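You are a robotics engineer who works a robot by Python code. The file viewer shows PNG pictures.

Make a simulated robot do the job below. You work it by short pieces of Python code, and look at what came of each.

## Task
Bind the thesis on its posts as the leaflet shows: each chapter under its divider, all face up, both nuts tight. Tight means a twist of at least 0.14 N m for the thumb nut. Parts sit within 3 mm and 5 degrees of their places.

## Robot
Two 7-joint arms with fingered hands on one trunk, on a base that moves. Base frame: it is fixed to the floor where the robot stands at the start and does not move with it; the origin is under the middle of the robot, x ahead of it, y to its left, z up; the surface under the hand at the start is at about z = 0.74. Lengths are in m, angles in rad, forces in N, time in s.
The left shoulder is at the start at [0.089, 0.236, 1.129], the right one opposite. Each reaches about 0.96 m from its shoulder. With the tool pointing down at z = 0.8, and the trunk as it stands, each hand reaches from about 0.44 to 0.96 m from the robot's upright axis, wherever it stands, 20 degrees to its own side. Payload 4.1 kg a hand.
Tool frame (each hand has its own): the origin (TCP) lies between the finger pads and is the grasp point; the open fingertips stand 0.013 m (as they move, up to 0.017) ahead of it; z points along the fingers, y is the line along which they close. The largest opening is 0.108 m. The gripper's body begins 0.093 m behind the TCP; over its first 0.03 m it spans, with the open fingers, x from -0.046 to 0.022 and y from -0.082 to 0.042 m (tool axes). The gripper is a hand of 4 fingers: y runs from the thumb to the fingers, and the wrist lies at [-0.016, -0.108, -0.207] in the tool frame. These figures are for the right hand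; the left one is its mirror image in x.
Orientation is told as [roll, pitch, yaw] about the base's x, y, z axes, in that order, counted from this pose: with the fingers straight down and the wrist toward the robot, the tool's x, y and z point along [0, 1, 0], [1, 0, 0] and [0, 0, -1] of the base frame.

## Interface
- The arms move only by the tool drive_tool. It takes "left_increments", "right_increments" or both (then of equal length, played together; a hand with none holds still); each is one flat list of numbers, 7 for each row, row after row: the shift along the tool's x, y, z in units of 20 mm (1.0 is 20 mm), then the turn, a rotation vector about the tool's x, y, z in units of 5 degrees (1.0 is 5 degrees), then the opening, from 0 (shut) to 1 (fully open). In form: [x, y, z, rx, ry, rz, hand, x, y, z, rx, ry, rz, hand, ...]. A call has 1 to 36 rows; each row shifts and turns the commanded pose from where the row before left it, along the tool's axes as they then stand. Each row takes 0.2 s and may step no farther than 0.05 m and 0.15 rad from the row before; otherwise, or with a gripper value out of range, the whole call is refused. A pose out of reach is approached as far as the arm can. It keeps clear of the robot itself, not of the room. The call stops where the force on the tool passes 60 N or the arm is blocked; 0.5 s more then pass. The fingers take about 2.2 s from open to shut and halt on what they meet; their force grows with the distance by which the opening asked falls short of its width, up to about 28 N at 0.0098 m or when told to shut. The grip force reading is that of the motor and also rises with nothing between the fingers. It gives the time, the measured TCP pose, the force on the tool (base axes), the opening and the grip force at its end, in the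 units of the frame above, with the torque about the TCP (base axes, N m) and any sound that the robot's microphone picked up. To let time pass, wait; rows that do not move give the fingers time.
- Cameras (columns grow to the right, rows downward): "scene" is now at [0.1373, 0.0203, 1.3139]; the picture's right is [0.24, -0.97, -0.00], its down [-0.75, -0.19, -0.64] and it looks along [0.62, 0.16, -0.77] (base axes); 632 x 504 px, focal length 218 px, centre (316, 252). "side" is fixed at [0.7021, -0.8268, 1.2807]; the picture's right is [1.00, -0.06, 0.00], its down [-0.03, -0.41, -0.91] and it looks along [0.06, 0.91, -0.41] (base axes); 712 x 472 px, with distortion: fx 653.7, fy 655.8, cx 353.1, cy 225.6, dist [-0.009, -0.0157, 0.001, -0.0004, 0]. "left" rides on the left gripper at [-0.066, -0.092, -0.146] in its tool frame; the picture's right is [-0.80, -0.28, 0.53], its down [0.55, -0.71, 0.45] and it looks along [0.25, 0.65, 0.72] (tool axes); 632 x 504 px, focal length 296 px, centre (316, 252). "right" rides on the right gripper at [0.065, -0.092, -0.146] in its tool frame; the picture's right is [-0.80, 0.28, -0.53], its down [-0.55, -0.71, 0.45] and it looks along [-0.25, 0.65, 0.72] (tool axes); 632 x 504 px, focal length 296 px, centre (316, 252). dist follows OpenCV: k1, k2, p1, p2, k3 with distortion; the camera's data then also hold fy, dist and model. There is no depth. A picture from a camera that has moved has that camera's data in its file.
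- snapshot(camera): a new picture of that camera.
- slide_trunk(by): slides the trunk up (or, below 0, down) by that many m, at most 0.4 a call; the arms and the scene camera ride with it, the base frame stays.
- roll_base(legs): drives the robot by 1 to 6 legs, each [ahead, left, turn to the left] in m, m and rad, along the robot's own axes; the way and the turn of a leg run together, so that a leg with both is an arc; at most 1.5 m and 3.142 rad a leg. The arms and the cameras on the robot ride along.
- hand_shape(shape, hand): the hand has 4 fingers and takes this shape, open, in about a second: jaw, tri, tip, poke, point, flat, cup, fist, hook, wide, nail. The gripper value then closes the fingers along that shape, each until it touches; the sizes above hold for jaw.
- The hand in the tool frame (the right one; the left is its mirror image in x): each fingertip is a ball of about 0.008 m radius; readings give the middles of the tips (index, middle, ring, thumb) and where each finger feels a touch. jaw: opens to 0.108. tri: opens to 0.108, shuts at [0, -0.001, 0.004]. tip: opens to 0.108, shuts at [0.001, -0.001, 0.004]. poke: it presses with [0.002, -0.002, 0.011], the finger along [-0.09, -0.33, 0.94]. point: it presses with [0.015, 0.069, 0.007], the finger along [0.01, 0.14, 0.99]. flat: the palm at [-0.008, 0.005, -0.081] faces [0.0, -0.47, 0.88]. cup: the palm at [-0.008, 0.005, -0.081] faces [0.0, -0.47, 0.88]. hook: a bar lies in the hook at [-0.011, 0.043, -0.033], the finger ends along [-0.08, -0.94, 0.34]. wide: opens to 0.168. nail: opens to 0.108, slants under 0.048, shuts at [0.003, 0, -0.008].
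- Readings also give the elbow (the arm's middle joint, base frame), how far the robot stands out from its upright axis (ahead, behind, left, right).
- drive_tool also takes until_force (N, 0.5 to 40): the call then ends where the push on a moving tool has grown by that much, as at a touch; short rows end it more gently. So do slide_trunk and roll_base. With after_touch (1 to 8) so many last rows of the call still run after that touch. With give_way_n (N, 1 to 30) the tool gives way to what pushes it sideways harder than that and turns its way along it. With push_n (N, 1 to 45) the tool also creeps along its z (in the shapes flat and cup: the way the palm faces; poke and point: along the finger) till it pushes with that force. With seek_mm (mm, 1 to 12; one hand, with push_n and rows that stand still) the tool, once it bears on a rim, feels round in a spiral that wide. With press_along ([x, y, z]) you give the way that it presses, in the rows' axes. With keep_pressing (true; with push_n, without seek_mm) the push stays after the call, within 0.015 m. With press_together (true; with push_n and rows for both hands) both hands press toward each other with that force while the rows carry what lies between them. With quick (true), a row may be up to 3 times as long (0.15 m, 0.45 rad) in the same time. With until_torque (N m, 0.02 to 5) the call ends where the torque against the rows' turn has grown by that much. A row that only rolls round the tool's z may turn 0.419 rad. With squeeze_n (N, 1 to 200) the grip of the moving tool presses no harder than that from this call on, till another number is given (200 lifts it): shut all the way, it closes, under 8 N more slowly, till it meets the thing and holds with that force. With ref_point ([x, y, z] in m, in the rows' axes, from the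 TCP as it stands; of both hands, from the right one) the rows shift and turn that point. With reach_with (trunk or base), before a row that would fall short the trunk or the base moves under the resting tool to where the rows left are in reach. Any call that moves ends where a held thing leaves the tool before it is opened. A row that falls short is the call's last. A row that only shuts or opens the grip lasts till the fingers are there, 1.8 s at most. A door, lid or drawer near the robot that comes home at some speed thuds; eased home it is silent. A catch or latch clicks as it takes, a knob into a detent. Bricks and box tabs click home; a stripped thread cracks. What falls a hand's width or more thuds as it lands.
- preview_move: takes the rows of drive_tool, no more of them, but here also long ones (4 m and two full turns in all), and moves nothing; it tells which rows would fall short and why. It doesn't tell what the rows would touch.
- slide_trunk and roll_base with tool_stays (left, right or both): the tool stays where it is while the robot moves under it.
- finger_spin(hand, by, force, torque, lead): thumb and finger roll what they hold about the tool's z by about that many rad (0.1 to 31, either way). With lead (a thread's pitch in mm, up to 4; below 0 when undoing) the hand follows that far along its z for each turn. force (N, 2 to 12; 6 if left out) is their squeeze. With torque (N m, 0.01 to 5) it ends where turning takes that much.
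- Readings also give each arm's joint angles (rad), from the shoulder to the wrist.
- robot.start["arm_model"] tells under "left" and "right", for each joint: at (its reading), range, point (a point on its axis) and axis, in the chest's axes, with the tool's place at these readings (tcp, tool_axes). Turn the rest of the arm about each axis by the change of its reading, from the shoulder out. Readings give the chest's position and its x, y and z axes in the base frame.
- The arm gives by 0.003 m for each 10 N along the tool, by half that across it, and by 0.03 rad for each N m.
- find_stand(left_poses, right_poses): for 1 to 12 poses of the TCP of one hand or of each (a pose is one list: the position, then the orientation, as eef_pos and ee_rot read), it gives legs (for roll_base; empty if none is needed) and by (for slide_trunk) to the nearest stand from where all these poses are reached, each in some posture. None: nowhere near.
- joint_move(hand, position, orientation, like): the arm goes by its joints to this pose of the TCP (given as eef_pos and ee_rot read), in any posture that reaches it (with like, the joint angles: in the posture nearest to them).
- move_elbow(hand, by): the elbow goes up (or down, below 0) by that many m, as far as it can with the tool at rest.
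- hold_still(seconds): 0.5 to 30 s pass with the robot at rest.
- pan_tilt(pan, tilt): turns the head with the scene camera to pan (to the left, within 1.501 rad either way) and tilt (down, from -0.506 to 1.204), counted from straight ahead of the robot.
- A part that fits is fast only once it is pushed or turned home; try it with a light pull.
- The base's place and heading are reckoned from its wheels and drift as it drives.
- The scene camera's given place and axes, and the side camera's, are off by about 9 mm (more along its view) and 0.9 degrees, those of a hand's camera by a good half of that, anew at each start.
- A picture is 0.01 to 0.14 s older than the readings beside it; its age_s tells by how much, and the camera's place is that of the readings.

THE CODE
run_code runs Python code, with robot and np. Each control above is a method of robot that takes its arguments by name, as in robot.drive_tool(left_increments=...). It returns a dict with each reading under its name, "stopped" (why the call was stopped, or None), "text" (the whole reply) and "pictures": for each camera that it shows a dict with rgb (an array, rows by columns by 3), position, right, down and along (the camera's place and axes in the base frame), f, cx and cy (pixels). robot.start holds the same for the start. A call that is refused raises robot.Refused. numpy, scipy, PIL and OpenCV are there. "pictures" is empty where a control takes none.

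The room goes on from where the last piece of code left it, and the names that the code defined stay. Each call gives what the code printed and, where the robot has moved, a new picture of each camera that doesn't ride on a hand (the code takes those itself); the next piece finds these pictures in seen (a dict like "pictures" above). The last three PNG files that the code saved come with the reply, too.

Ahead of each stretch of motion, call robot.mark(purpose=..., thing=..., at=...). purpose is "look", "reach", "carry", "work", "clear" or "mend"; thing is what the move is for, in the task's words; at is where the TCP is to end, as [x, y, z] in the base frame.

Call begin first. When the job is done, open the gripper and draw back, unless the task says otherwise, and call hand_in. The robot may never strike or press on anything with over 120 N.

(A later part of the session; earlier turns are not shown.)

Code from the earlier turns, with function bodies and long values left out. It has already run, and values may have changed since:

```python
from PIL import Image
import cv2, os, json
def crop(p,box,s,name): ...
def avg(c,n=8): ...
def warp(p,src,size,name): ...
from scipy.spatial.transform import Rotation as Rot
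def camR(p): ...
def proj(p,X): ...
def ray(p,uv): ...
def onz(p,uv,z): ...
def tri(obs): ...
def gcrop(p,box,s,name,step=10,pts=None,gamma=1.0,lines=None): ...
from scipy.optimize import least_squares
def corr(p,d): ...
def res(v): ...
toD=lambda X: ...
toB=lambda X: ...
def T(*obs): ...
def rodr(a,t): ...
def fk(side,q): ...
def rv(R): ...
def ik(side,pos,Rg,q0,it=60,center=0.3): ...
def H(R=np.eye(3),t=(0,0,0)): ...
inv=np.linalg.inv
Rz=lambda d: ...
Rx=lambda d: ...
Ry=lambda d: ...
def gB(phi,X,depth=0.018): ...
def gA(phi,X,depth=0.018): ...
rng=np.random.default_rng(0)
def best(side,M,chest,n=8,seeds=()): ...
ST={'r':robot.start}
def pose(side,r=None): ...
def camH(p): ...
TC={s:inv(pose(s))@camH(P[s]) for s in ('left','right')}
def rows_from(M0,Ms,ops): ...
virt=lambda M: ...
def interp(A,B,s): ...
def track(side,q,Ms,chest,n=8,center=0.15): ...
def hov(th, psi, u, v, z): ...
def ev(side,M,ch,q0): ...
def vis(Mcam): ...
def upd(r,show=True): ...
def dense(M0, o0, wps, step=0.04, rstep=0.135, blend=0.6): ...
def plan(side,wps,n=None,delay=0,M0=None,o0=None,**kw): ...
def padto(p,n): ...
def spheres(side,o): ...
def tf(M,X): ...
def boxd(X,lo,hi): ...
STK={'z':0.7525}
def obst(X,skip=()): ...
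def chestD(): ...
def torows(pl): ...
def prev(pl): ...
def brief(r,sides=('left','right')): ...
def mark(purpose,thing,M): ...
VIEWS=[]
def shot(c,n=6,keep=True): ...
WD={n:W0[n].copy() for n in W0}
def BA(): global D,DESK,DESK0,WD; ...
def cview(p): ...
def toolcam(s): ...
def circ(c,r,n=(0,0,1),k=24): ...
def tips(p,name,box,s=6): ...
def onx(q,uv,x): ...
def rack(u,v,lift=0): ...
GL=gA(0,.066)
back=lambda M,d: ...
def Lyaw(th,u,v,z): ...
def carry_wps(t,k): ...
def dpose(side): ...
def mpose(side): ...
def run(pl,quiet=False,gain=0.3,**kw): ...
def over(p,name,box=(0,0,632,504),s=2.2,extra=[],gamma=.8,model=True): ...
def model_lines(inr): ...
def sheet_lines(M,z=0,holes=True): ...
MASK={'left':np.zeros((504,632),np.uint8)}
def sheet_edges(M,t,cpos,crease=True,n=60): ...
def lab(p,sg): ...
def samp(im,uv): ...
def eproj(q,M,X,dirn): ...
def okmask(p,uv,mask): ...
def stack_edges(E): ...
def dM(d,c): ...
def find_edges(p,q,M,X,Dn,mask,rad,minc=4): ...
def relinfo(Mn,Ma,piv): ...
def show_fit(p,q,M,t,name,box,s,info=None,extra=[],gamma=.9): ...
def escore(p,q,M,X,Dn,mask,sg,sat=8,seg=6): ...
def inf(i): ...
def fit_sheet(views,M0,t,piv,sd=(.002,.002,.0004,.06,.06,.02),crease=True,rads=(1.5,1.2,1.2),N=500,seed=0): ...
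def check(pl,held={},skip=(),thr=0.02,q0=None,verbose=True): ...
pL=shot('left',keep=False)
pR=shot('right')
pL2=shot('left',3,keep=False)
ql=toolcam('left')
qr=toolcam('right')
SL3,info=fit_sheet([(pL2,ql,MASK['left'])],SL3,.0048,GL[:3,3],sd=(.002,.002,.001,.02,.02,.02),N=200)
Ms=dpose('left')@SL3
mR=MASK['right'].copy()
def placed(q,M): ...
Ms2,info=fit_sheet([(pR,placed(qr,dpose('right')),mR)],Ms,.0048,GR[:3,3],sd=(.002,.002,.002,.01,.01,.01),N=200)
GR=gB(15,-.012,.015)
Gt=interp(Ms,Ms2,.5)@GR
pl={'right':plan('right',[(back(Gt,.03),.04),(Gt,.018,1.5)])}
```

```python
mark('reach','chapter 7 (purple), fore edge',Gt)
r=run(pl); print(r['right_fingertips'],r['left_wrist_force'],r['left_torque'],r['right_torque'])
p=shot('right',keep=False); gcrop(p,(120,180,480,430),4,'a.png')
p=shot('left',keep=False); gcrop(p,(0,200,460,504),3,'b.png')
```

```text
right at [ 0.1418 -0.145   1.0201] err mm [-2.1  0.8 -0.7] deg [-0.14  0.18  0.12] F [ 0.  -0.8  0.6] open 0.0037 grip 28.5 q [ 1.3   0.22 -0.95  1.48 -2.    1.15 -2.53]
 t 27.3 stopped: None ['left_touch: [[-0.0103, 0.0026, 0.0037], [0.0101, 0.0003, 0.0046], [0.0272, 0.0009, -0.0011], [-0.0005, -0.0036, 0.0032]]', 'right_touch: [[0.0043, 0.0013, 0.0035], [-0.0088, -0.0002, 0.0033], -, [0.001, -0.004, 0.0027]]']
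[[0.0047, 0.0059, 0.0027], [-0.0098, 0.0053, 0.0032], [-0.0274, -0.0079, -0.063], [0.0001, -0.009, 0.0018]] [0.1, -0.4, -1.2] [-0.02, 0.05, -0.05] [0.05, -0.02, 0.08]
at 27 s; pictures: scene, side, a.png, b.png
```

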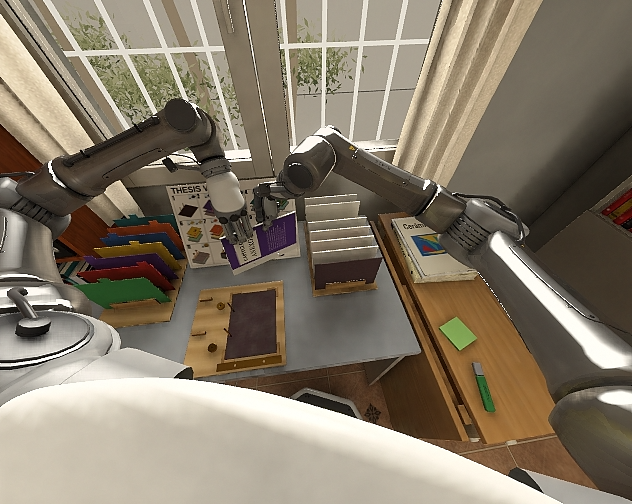

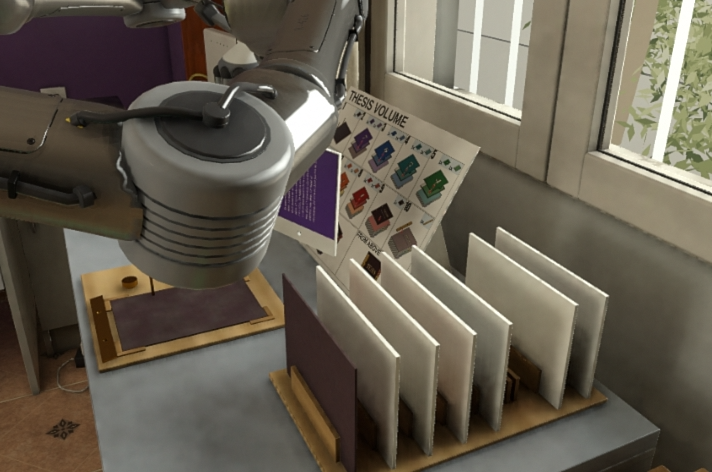

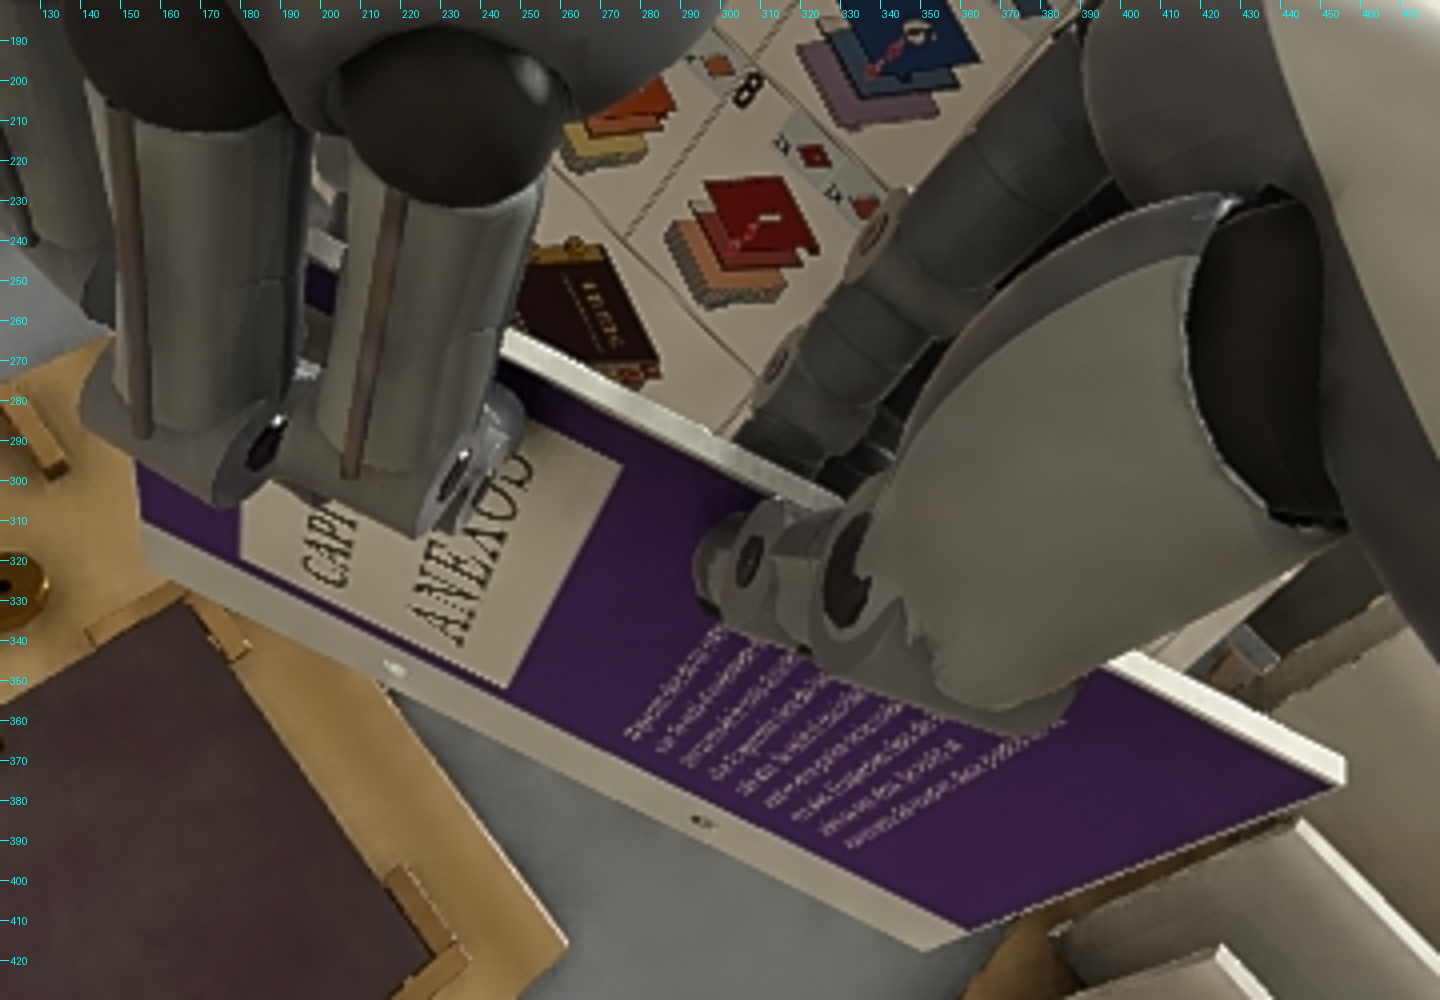

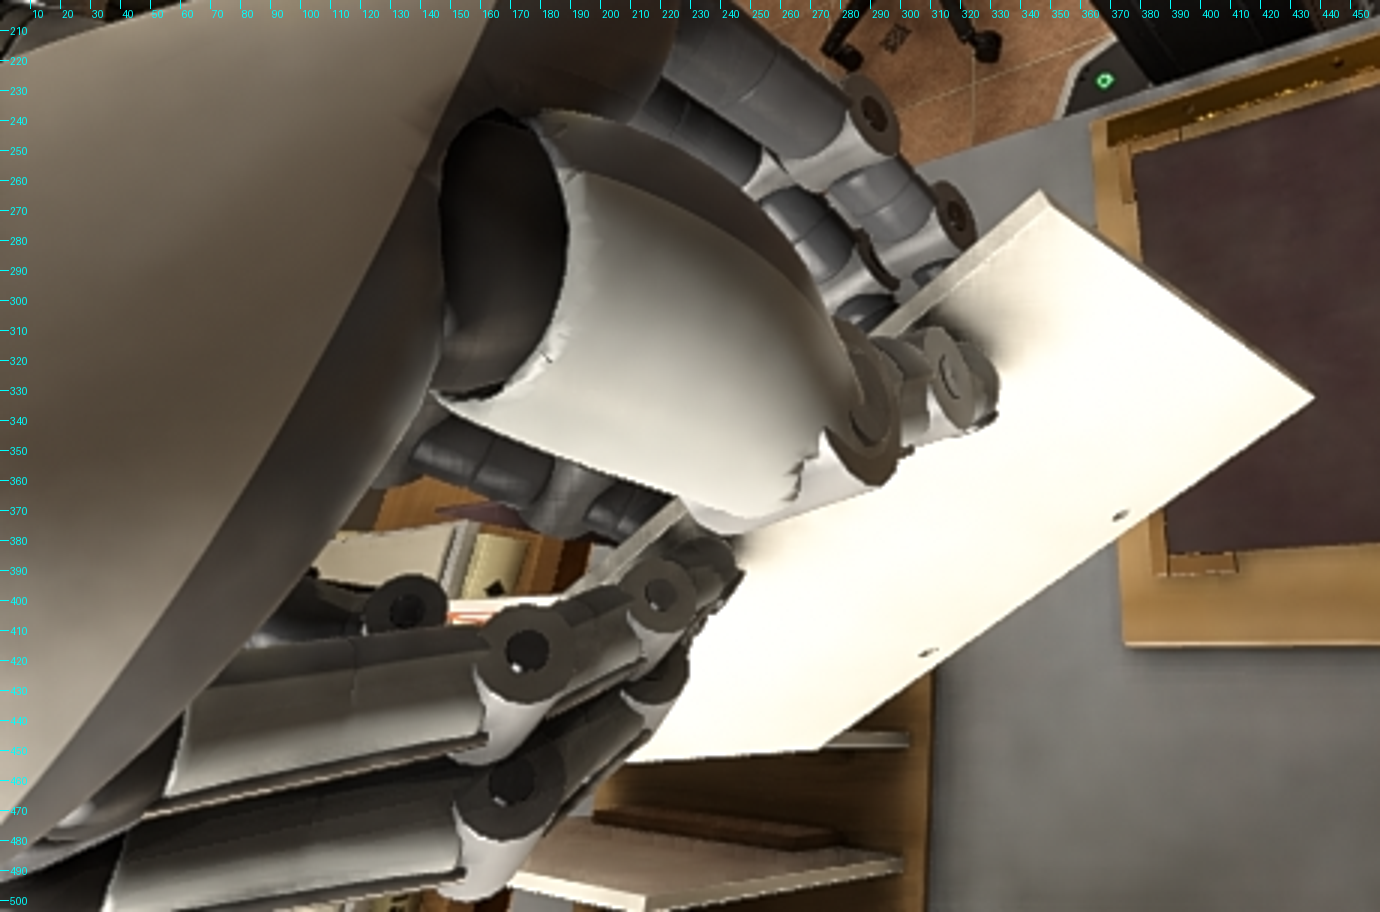

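```python
out=[]; PTS=np.array([[.04,0,.815],[-.04,0,.815],[.04,0,.755],[-.04,0,.755],[.105,.012,.83],[-.105,.012,.83],[.105,-.06,.83],[-.105,-.06,.83],[.105,.012,.752],[-.105,.012,.752]])
ch=chestD(); qn=np.array(ST['r']['left_joint angles'])
for i in range(5000):
    th=rng.uniform(-150,-70); tl=rng.uniform(-25,10); M=Lyaw(th,rng.uniform(0.02,.18),rng.uniform(.05,.22),rng.uniform(.9,1.02))@H(Rx(tl))
    q=placed(ql,M); uv=proj(q,PTS)
    if not okmask({'rgb':pL['rgb']},uv,cv2.dilate(MASK['left'],np.ones((25,25),np.uint8))).all() or uv[:,0].max()>600 or uv[:,1].max()>480 or uv[:,1].min()<25: continue
    sp=spheres('left',.02); X=tf(M,sp[:,:3]); 
    if min((d-sp[:,3]).min() for d in obst(X).values())<.035: continue
    m,qq,el=ev('left',M,ch,qn)
    if m<.25: continue
    d=q['position']-[0,0,.815]; out.append((np.linalg.norm(d),round(np.degrees(np.arctan2(d[2],d[1]))),round(th),round(tl),M[:3,3].round(3),q['position'].round(3),round(m,2),qq.round(1),uv[:2].round().ravel(),M))
out.sort(key=lambda a:a[0]+.002*a[1])
for o in out[:16]: print(round(o[0],3),*o[1:-1])
```

```text
0.297 46 -138 -21 [0.053 0.052 0.912] [0.107 0.192 1.015] 0.41 [ 0.2  1.5 -0.4  1.9  2.5 -1.5 -1.8] [347. 361. 380. 290.]
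0.314 40 -111 -24 [0.158 0.058 0.901] [0.144 0.213 0.995] 0.4 [ 0.1  1.4 -0.3  1.6  2.5 -1.4 -1.6] [443. 260. 501. 202.]
0.324 39 -112 -23 [0.16  0.069 0.9  ] [0.148 0.223 0.997] 0.4 [ 0.2  1.4 -0.3  1.6  2.5 -1.4 -1.6] [431. 253. 486. 198.]
0.298 55 -94 -1 [0.14  0.069 0.909] [0.078 0.166 1.05 ] 0.45 [ 0.   1.7 -0.4  2.1  2.2 -0.8 -1.2] [429. 229. 509. 171.]
0.328 41 -117 -24 [0.162 0.06  0.906] [0.163 0.215 1.001] 0.41 [ 0.2  1.4 -0.3  1.6  2.5 -1.5 -1.6] [432. 260. 481. 204.]
0.324 43 -102 -24 [0.136 0.077 0.928] [0.099 0.227 1.024] 0.31 [-0.1  1.5 -0.   1.8  2.6 -1.2 -1.6] [443. 283. 509. 230.]
0.317 47 -89 1 [0.116 0.129 0.9  ] [0.045 0.213 1.045] 0.35 [-0.   1.9 -0.5  2.   2.5 -0.7 -1.4] [384. 196. 458. 146.]
0.315 48 -133 -18 [0.043 0.065 0.931] [0.081 0.206 1.04 ] 0.35 [ 0.   1.6 -0.3  2.   2.5 -1.4 -1.8] [345. 367. 380. 298.]
0.309 51 -96 0 [0.139 0.093 0.904] [0.08  0.187 1.048] 0.49 [ 0.   1.8 -0.4  2.   2.3 -0.8 -1.3] [407. 207. 479. 151.]
0.334 40 -110 -25 [0.153 0.078 0.917] [0.138 0.234 1.01 ] 0.35 [ 0.1  1.4 -0.2  1.6  2.5 -1.4 -1.6] [434. 269. 490. 216.]
0.306 55 -88 3 [0.12  0.097 0.914] [0.048 0.173 1.063] 0.37 [-0.   1.9 -0.5  2.1  2.3 -0.6 -1.1] [405. 216. 484. 167.]
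0.309 55 -99 5 [0.161 0.081 0.903] [0.106 0.167 1.053] 0.5 [ 0.2  1.7 -0.4  2.   2.1 -1.  -1.1] [417. 189. 487. 127.]
0.331 45 -105 -10 [0.154 0.091 0.911] [0.116 0.218 1.036] 0.46 [ 0.   1.6 -0.3  1.8  2.4 -1.1 -1.5] [415. 227. 473. 172.]
0.342 40 -97 -20 [0.16  0.111 0.917] [0.109 0.249 1.023] 0.33 [-0.1  1.5 -0.1  1.7  2.5 -1.2 -1.6] [445. 237. 513. 187.]
0.315 54 -103 6 [0.166 0.086 0.901] [0.115 0.171 1.054] 0.52 [ 0.2  1.6 -0.5  2.   2.  -1.  -1.2] [407. 179. 471. 116.]
0.332 47 -119 -18 [0.148 0.053 0.925] [0.15  0.2   1.033] 0.43 [ 0.2  1.5 -0.3  1.7  2.4 -1.4 -1.6] [425. 273. 469. 216.]
at 27 s; pictures: none, as the robot has not moved
```

```python
WATCH=Lyaw(-100,.145,.10,.935)@H(Rx(-8)); print(proj(placed(ql,WATCH),PTS).round().tolist(),ev('left',WATCH,ch,qn))
L0=dpose('left')
pl={'left':[(L0,.022)]+plan('left',[(back(L0,.04),.022,1.3),(H(t=(-.01,.12,.03))@interp(L0,WATCH,.0)@H(Rz(-25)),.022),(WATCH,.022)],o0=.022)}
check(pl,held={'right':GR},thr=.04); prev(pl)
```

```text
[[419.0, 236.0], [480.0, 185.0], [437.0, 265.0], [492.0, 220.0], [372.0, 275.0], [542.0, 133.0], [343.0, 240.0], [483.0, 119.0], [401.0, 307.0], [549.0, 188.0]] (np.float64(0.3586724517169064), array([-0.0659,  1.753 , -0.2345,  1.8754,  2.5037, -1.0152, -1.4994]), array([-0.099 ,  0.3456,  1.2772]))
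 rows 13 near: {'hands ': (33, 0), 'right sheet left': (6, 4)} [('left', 'margin 0.27 err 0.0000')]
 preview: ['every row is in reach']
at 27 s; pictures: scene, side
```

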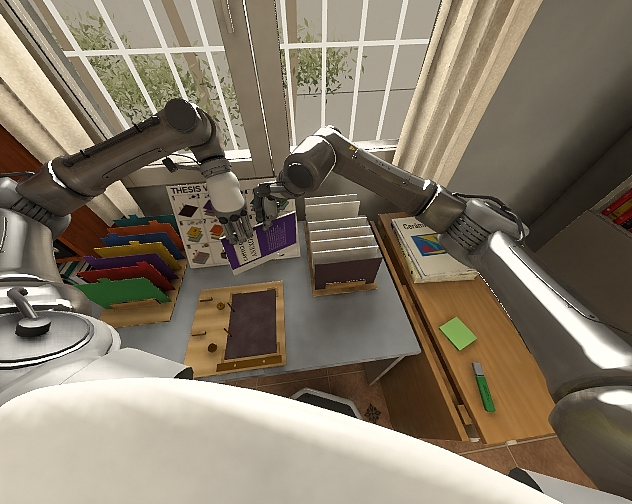

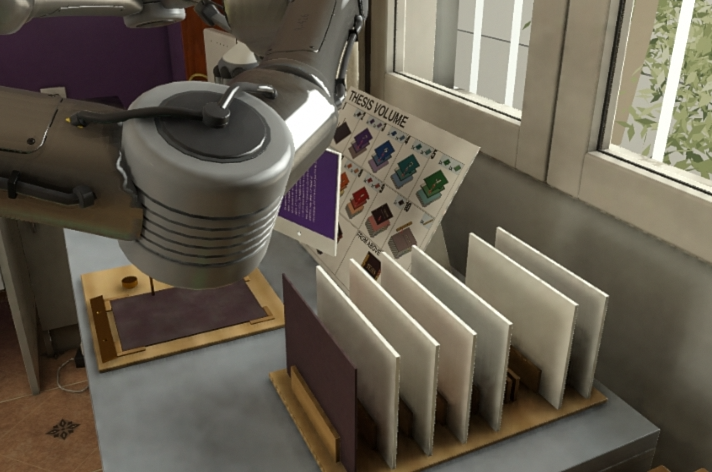

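```python
pl={'left':[(L0,.028)]+plan('left',[(back(L0,.045),.028,1.3),(H(t=(-.015,.12,.035))@L0@H(Rz(-25)),.022),(WATCH,.022)],o0=.028)}
mark('clear','chapter 7 (purple)',WATCH)
r=run(pl); print(r['right_fingertips'],r['right_wrist_force'],r['right_torque'])
pR=shot('right',keep=False); pL=shot('left',keep=False)
MASK['right']=np.zeros((504,632),np.uint8); cv2.fillPoly(MASK['right'],[np.int32([(632,225),(450,160),(395,175),(335,222),(300,270),(296,292),(288,322),(294,340),(330,355),(375,370),(392,362),(400,345),(470,312),(632,504)])],1)
SR,info=fit_sheet([(pR,qr,MASK['right'])],inv(GR)@H(t=(0,0,.0012)),.0048,GR[:3,3]); print(relinfo(inv(GR),SR,GR[:3,3]),inf(info))
show_fit(pR,qr,SR,.0048,'a.png',(120,180,480,440),4,info)
over(pL,'b.png',extra=sheet_lines(dpose('right')@SR,-.0024))
```

```text
left at [0.1437 0.1002 0.9344] err mm [-1.3  0.2 -0.6] deg [-0.   -0.23  0.01] F [0.2 0.3 0.1] open 0.0215 grip 0.1 q [ 0.16  1.82 -0.52  1.88  2.6  -0.97 -1.59]
 t 31.4 stopped: None ['right_touch: [[0.01, 0.0008, 0.0031], [-0.0112, 0.0, 0.0039], -, [0.0011, -0.0046, 0.003]]']
[[0.0097, 0.0054, 0.004], [-0.0109, 0.0043, 0.0027], [-0.0267, -0.0037, -0.0706], [0.0008, -0.0098, 0.0012]] [0.9, 0.4, -0.1] [0.02, -0.02, -0.01]
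pivot shift mm [-3.3  5.7  1.6] rot deg [4.21 2.67 1.42] {'n': 256, 'inl': 209, 'rms': 0.4, 'score': 0.688}
at 31 s; pictures: scene, side, a.png, b.png
```

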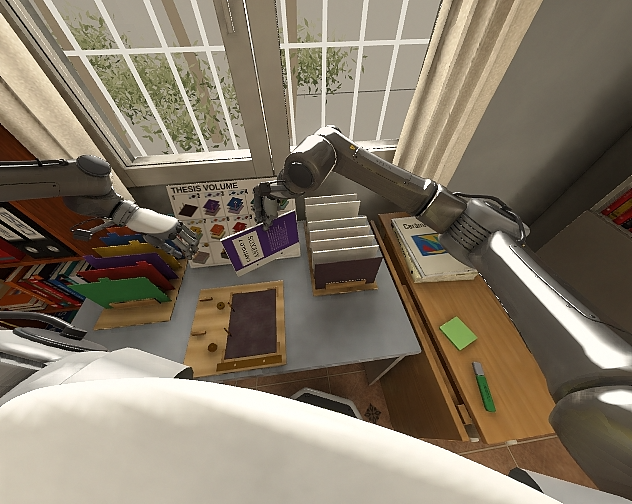

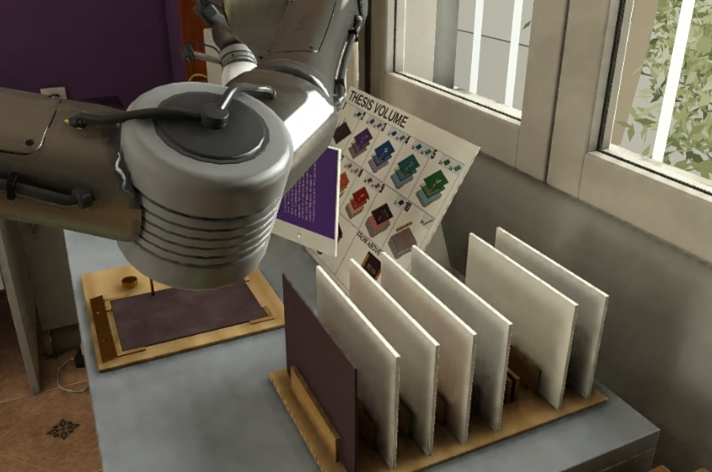

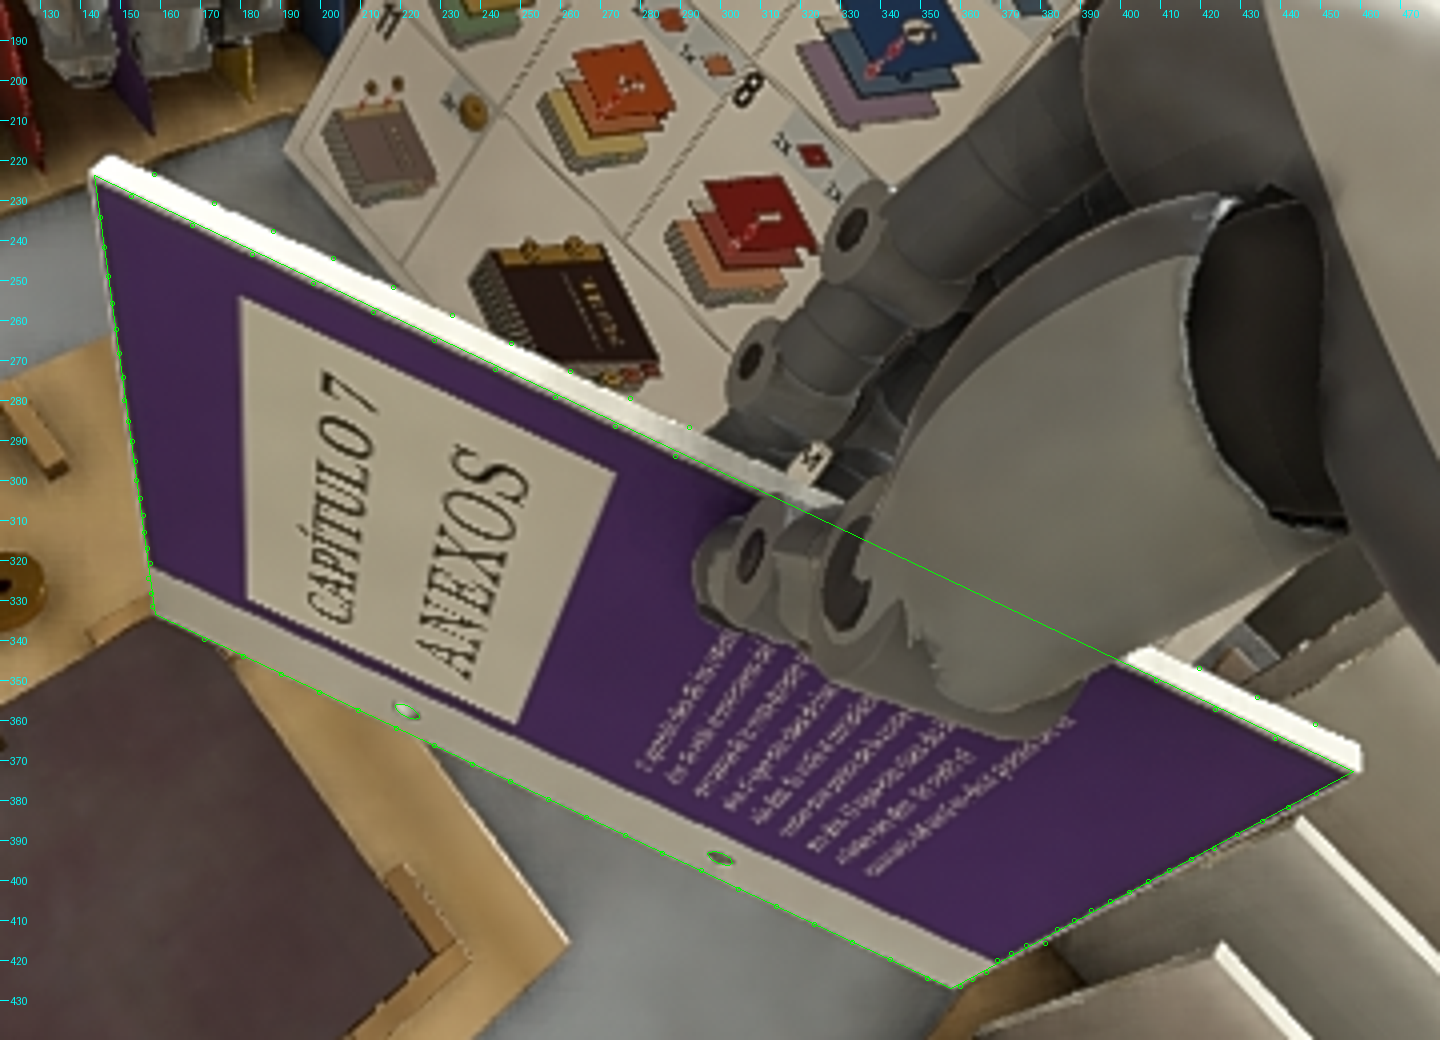

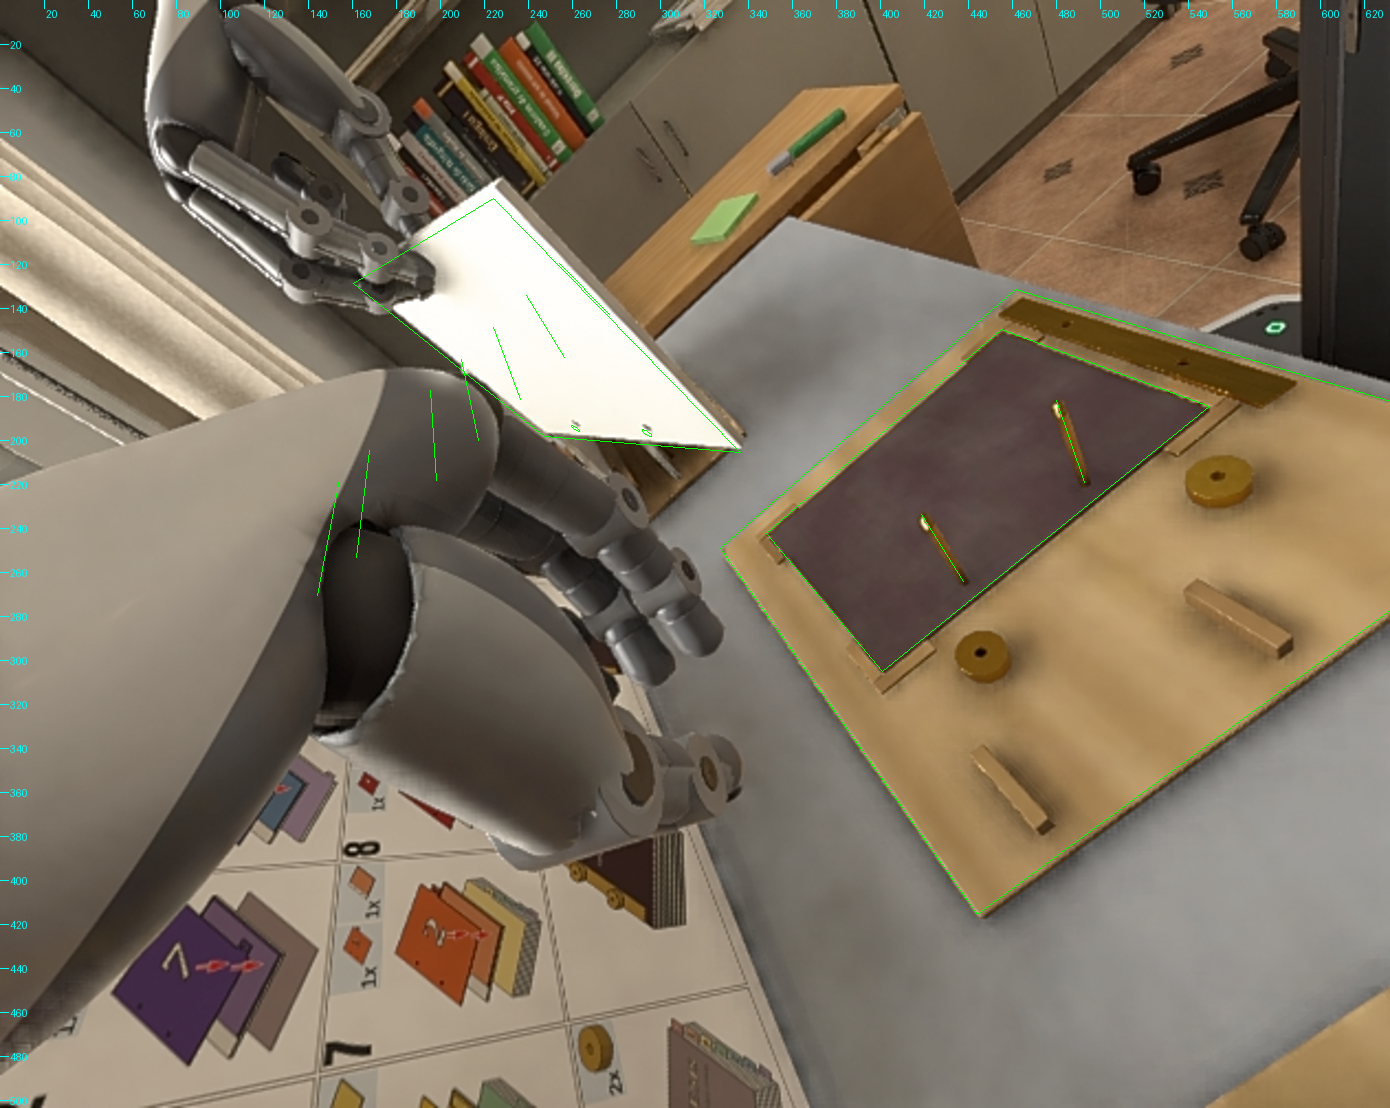

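```python
pR=shot('right',12,keep=False); pL=shot('left',12)
ims=[gcrop(pR,b,14,None,gamma=.7) for b in [(132,210,176,244),(146,310,190,344),(340,400,384,434),(424,350,468,384),(200,340,244,374),(278,378,322,412)]]
def mosaic(ims,nc,name):
    w=max(i.width for i in ims); h=max(i.height for i in ims); nr=(len(ims)+nc-1)//nc; o=Image.new('RGB',(w*nc,h*nr))
    for k,i in enumerate(ims): o.paste(i,(k%nc*w,k//nc*h))
    o.save(name)
mosaic(ims,2,'a.png')
gcrop(pL,(400,170,520,280),11,'b.png',gamma=.7)
gcrop(pL,(320,120,632,430),4.5,'c.png',gamma=.7)
```

```text
at 31 s; pictures: a.png, b.png, c.png
```

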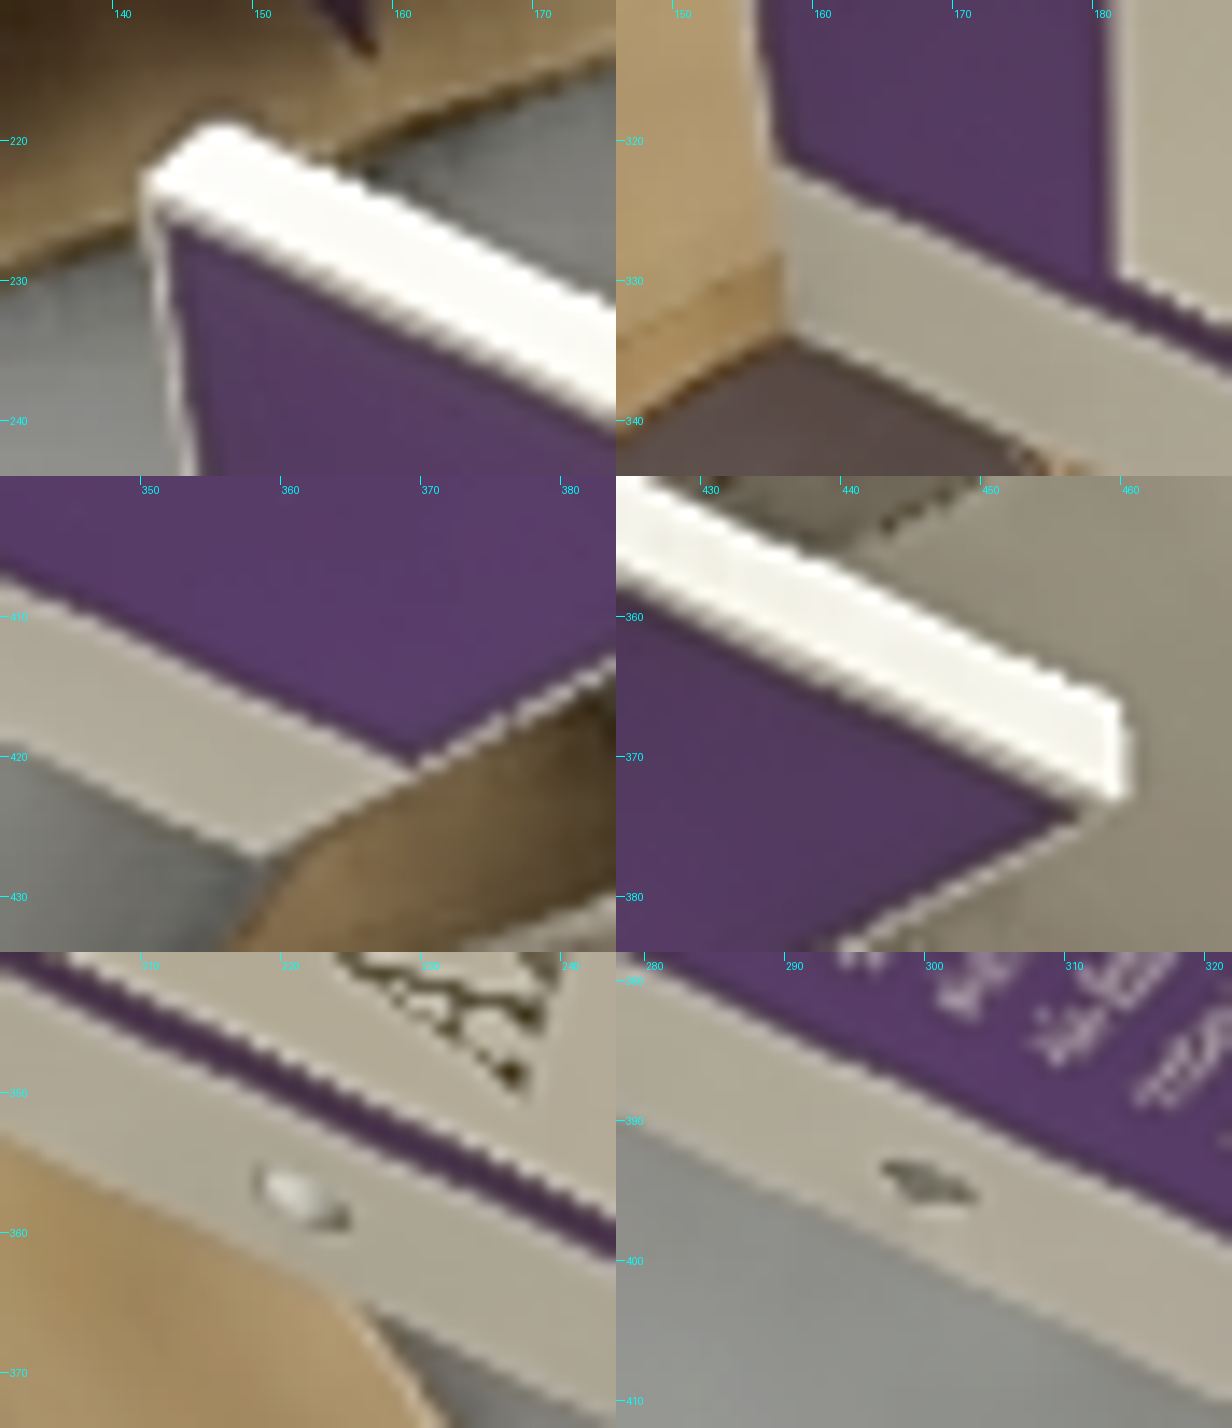

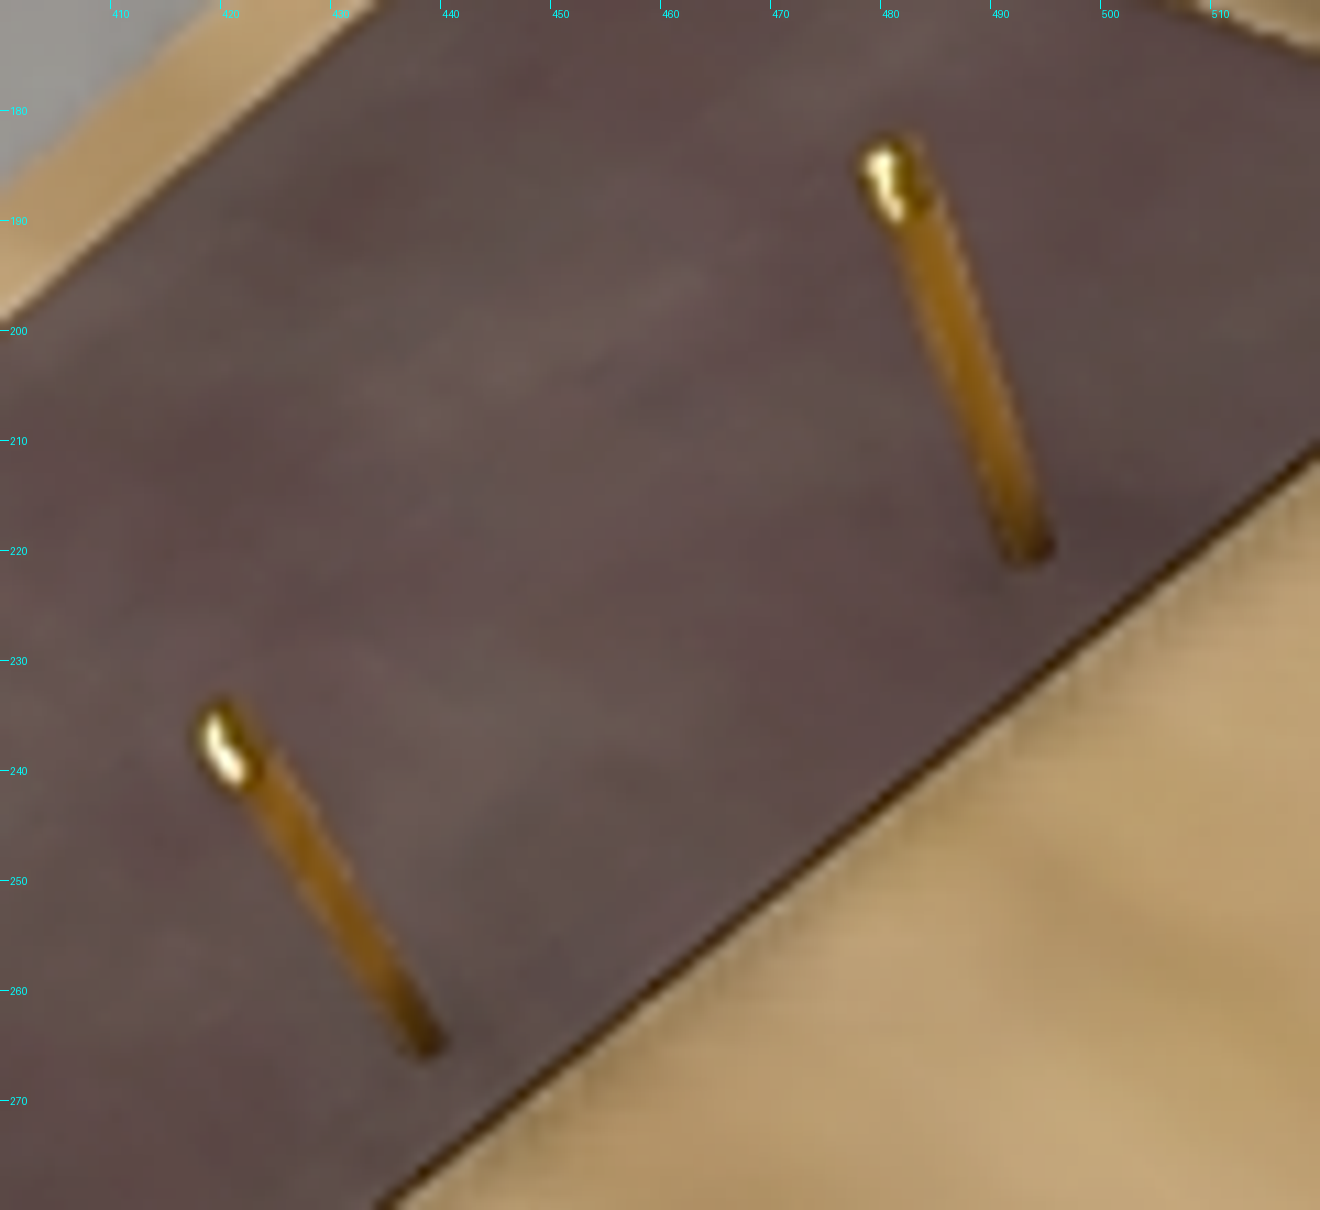

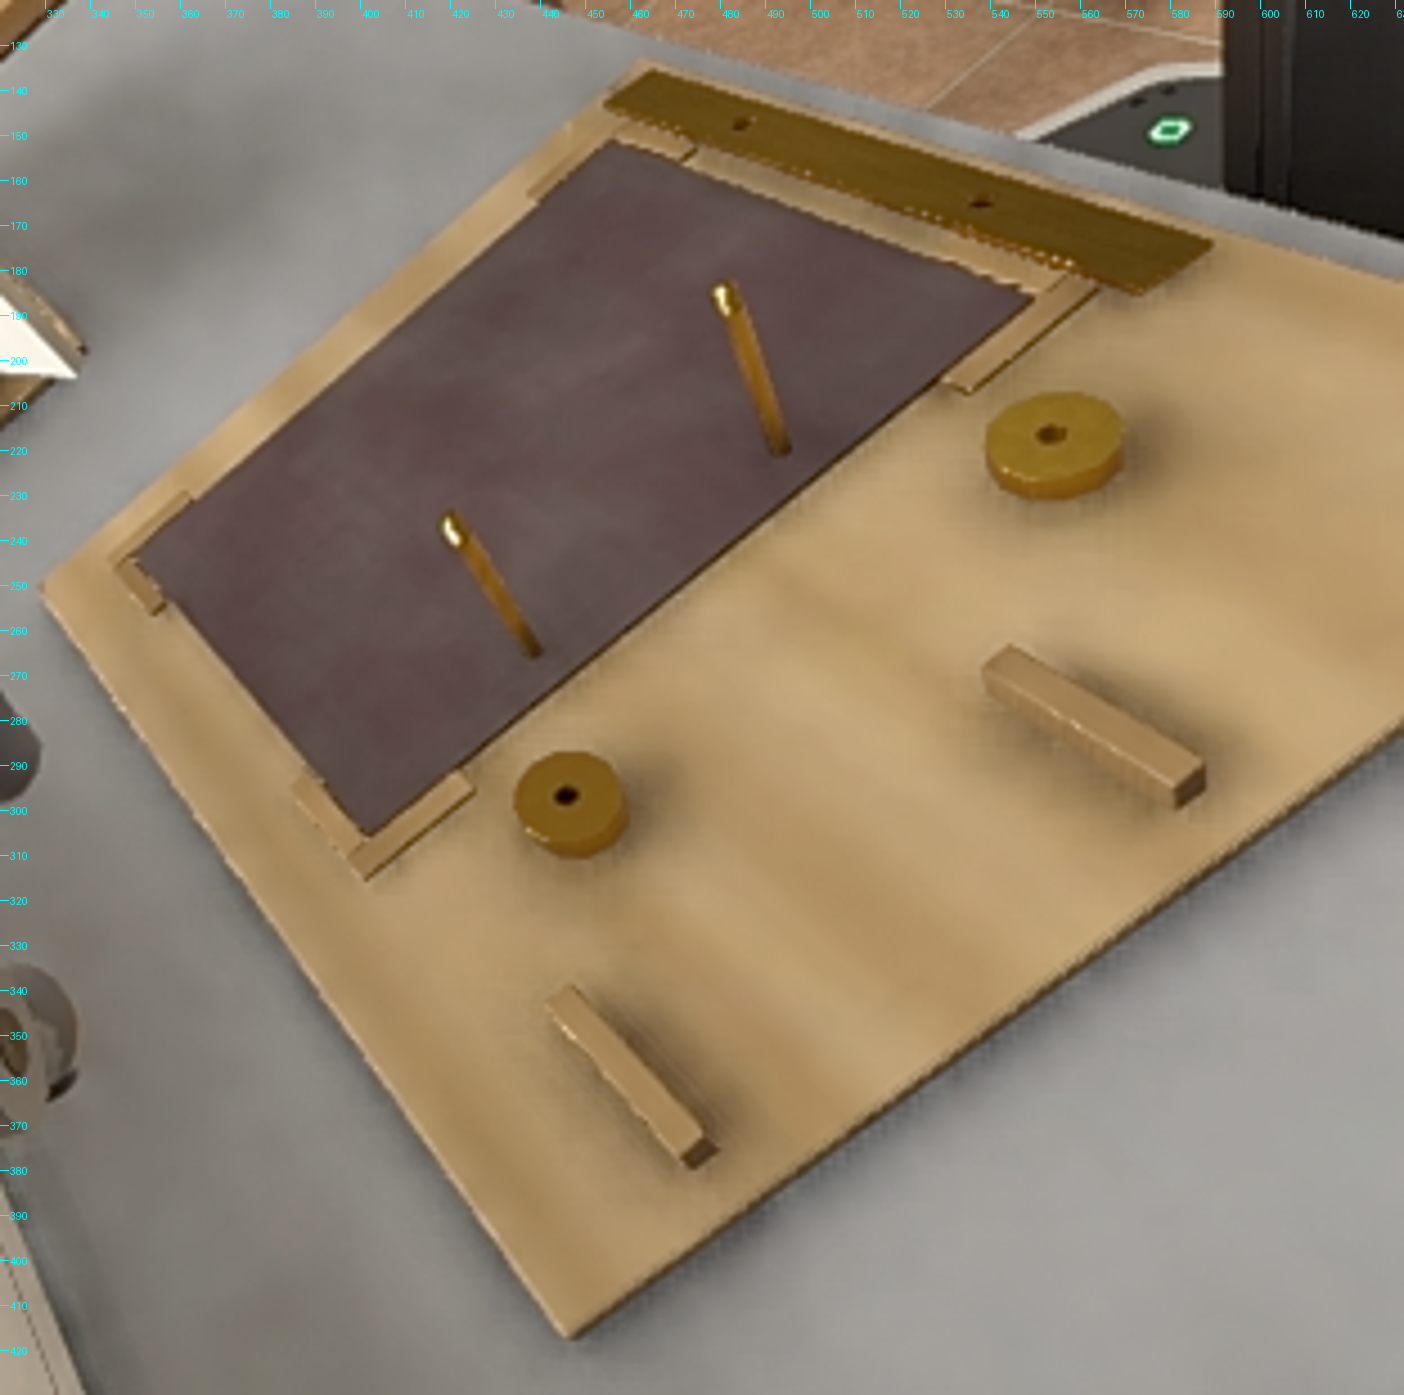

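```python
pL['obs']={'bFL':(446,417),'bFR':(328.6,251),'kFL':(402,305.2),'kFR':(349.6,243.8),'kNR':(455.6,150.7),'kNL':(549.8,186),'pFt':(419.7,234.6),'pFb':(438.6,264.4),'pNt':(481,183.5),'pNb':(493.2,219.4),'nF':(445.8,296.6),'nN':(553.6,216.4),'sNR':(465,135.2),'sNL':(589.6,174),'shR':(484.6,147.4),'shL':(537.8,165)}
BA(); print({n:WD[n] for n in ('pFt','pNt','pFb','pNb','kFL','kNL','bFL','nF','nN')})
ql=toolcam('left'); qr=toolcam('right')
def pnp(q,M0,X,uv,piv):
    f=lambda d:(proj(q,tf(M0@dM(d,piv),X))-np.array(uv)).ravel()
    s=least_squares(f,np.zeros(6),x_scale=.001); return M0@dM(s.x,piv),s.fun
t=.005
X=np.array([(.105,-.136,t/2),(.105,-.136,-t/2),(.105,.012,t/2),(-.105,.012,t/2),(-.105,-.136,t/2),(-.105,-.136,-t/2)])
uv=[(142.2,223.0),(147.7,218.6),(157.8,333.6),(358.6,427.2),(460.4,373.2),(460,366.4)]
SRm,e=pnp(qr,SR,X,uv,GR[:3,3]); print(e,relinfo(inv(GR),SRm,GR[:3,3]))
def onface(q,M,uv,z):
    qq=placed(q,inv(M)); return onz(qq,uv,z)
for n,u in [('holeH',(221.7,357.6)),('holeT',(300.3,395.0)),('pFH',(143.6,225.6)),('pSH',(157.4,321.4)),('pST',(369.8,421)),('pFT',(457.3,374.4)),('l',(180,253.8)),('l',(274.2,298)),('l',(249.3,361)),('l',(181.6,329.7)),('hL',(218.2,355.6)),('hR',(225.2,359.6))]: print(n,onface(qr,SRm,u,t/2)*1000)
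over(pL,'b.png',(130,50,400,260),5,extra=sheet_lines(dpose('right')@SRm,-.0024),model=False)
```

```text
rms 0.6965848439753275
side [  1.8  -0.7 -10.3  -9.5   3.3   0.2] [2.1 1.9 1.7 2.  2.4 2. ]
scene [ 10.1   4.5 -15.2  -2.5  -8.3   7.7] [1.4 1.9 1.5 2.3 2.  1.9]
left [ 2.7 -2.7  3.6  1.2 -5.9  3.2] [1.1 1.  1.2 1.6 1.4 1.5]
right [ 1.6  1.  -7.2  4.9 10.2  2. ] [1.1 1.2 1.2 1.8 2.1 1.8]
desk [0.4859 0.0969 0.3734 0.4844 0.099  0.3762] [0.0009 0.0009 0.0033 0.0006 0.0007 0.0031]
[[ 0.   0.   0.   0.1  0.1 -0.6]
 [ 0.  -0.  -0.1 -0.2 -0.3  0.8]
 [ 0.  -0.  -0.1 -0.2  0.1  0. ]
 [-0.2  0.3 -0.1 -0.9 -0.6 -0.1]
 [-0.1  0.   0.2  0.4 -0.2  1.3]
 [ 0.3 -0.1  0.1 -0.6  1.6  1.8]
 [-0.3 -0.2  0.   2.4 -2.1 -0.2]
 [ 0.5 -0.1  0.8 -1.6  0.3 -1.7]
 [-0.2 -0.1 -0.3  1.   0.1  1. ]
 [ 0.1  0.4 -0.2 -0.5  0.7 -0.9]
 [ 0.3 -0.   0.1 -0.1  0.8 -0.7]
 [-0.2 -0.1 -0.3  1.  -0.9  0.4]]
{'pFt': array([ 0.0399, -0.0001,  0.8155]), 'pNt': array([-0.0406, -0.0002,  0.8147]), 'pFb': array([ 0.0399, -0.0001,  0.7529]), 'pNb': array([-0.0401, -0.0001,  0.7534]), 'kFL': array([0.1051, 0.012 , 0.752 ]), 'kNL': array([-0.1047,  0.0119,  0.752 ]), 'bFL': array([0.1396, 0.1277, 0.7486]), 'nF': array([0.0623, 0.0437, 0.7628]), 'nN': array([-0.0687,  0.0486,  0.7629])}
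[-0.2084  0.1735  0.186  -0.1733  0.1344  0.057  -0.2139  0.016   0.054   0.3748  0.0222 -0.4333] pivot shift mm [-3.4  4.   2.5] rot deg [4.03 2.52 1.3 ]
holeH [39.9526 -0.96    2.5   ]
holeT [-40.1779   0.5376   2.5   ]
pFH [ 104.1194 -134.4908    2.5   ]
pSH [103.7177 -13.7606   2.5   ]
pST [-104.7825  -13.0956    2.5   ]
pFT [-104.4356 -133.8631    2.5   ]
l [  80.4597 -124.0188    2.5   ]
l [  15.9209 -124.2416    2.5   ]
l [ 15.3625 -20.3982   2.5   ]
l [ 80.1923 -19.7106   2.5   ]
hL [43.554  -1.7452  2.5   ]
hR [36.335  -0.1712  2.5   ]
at 31 s; pictures: b.png
```

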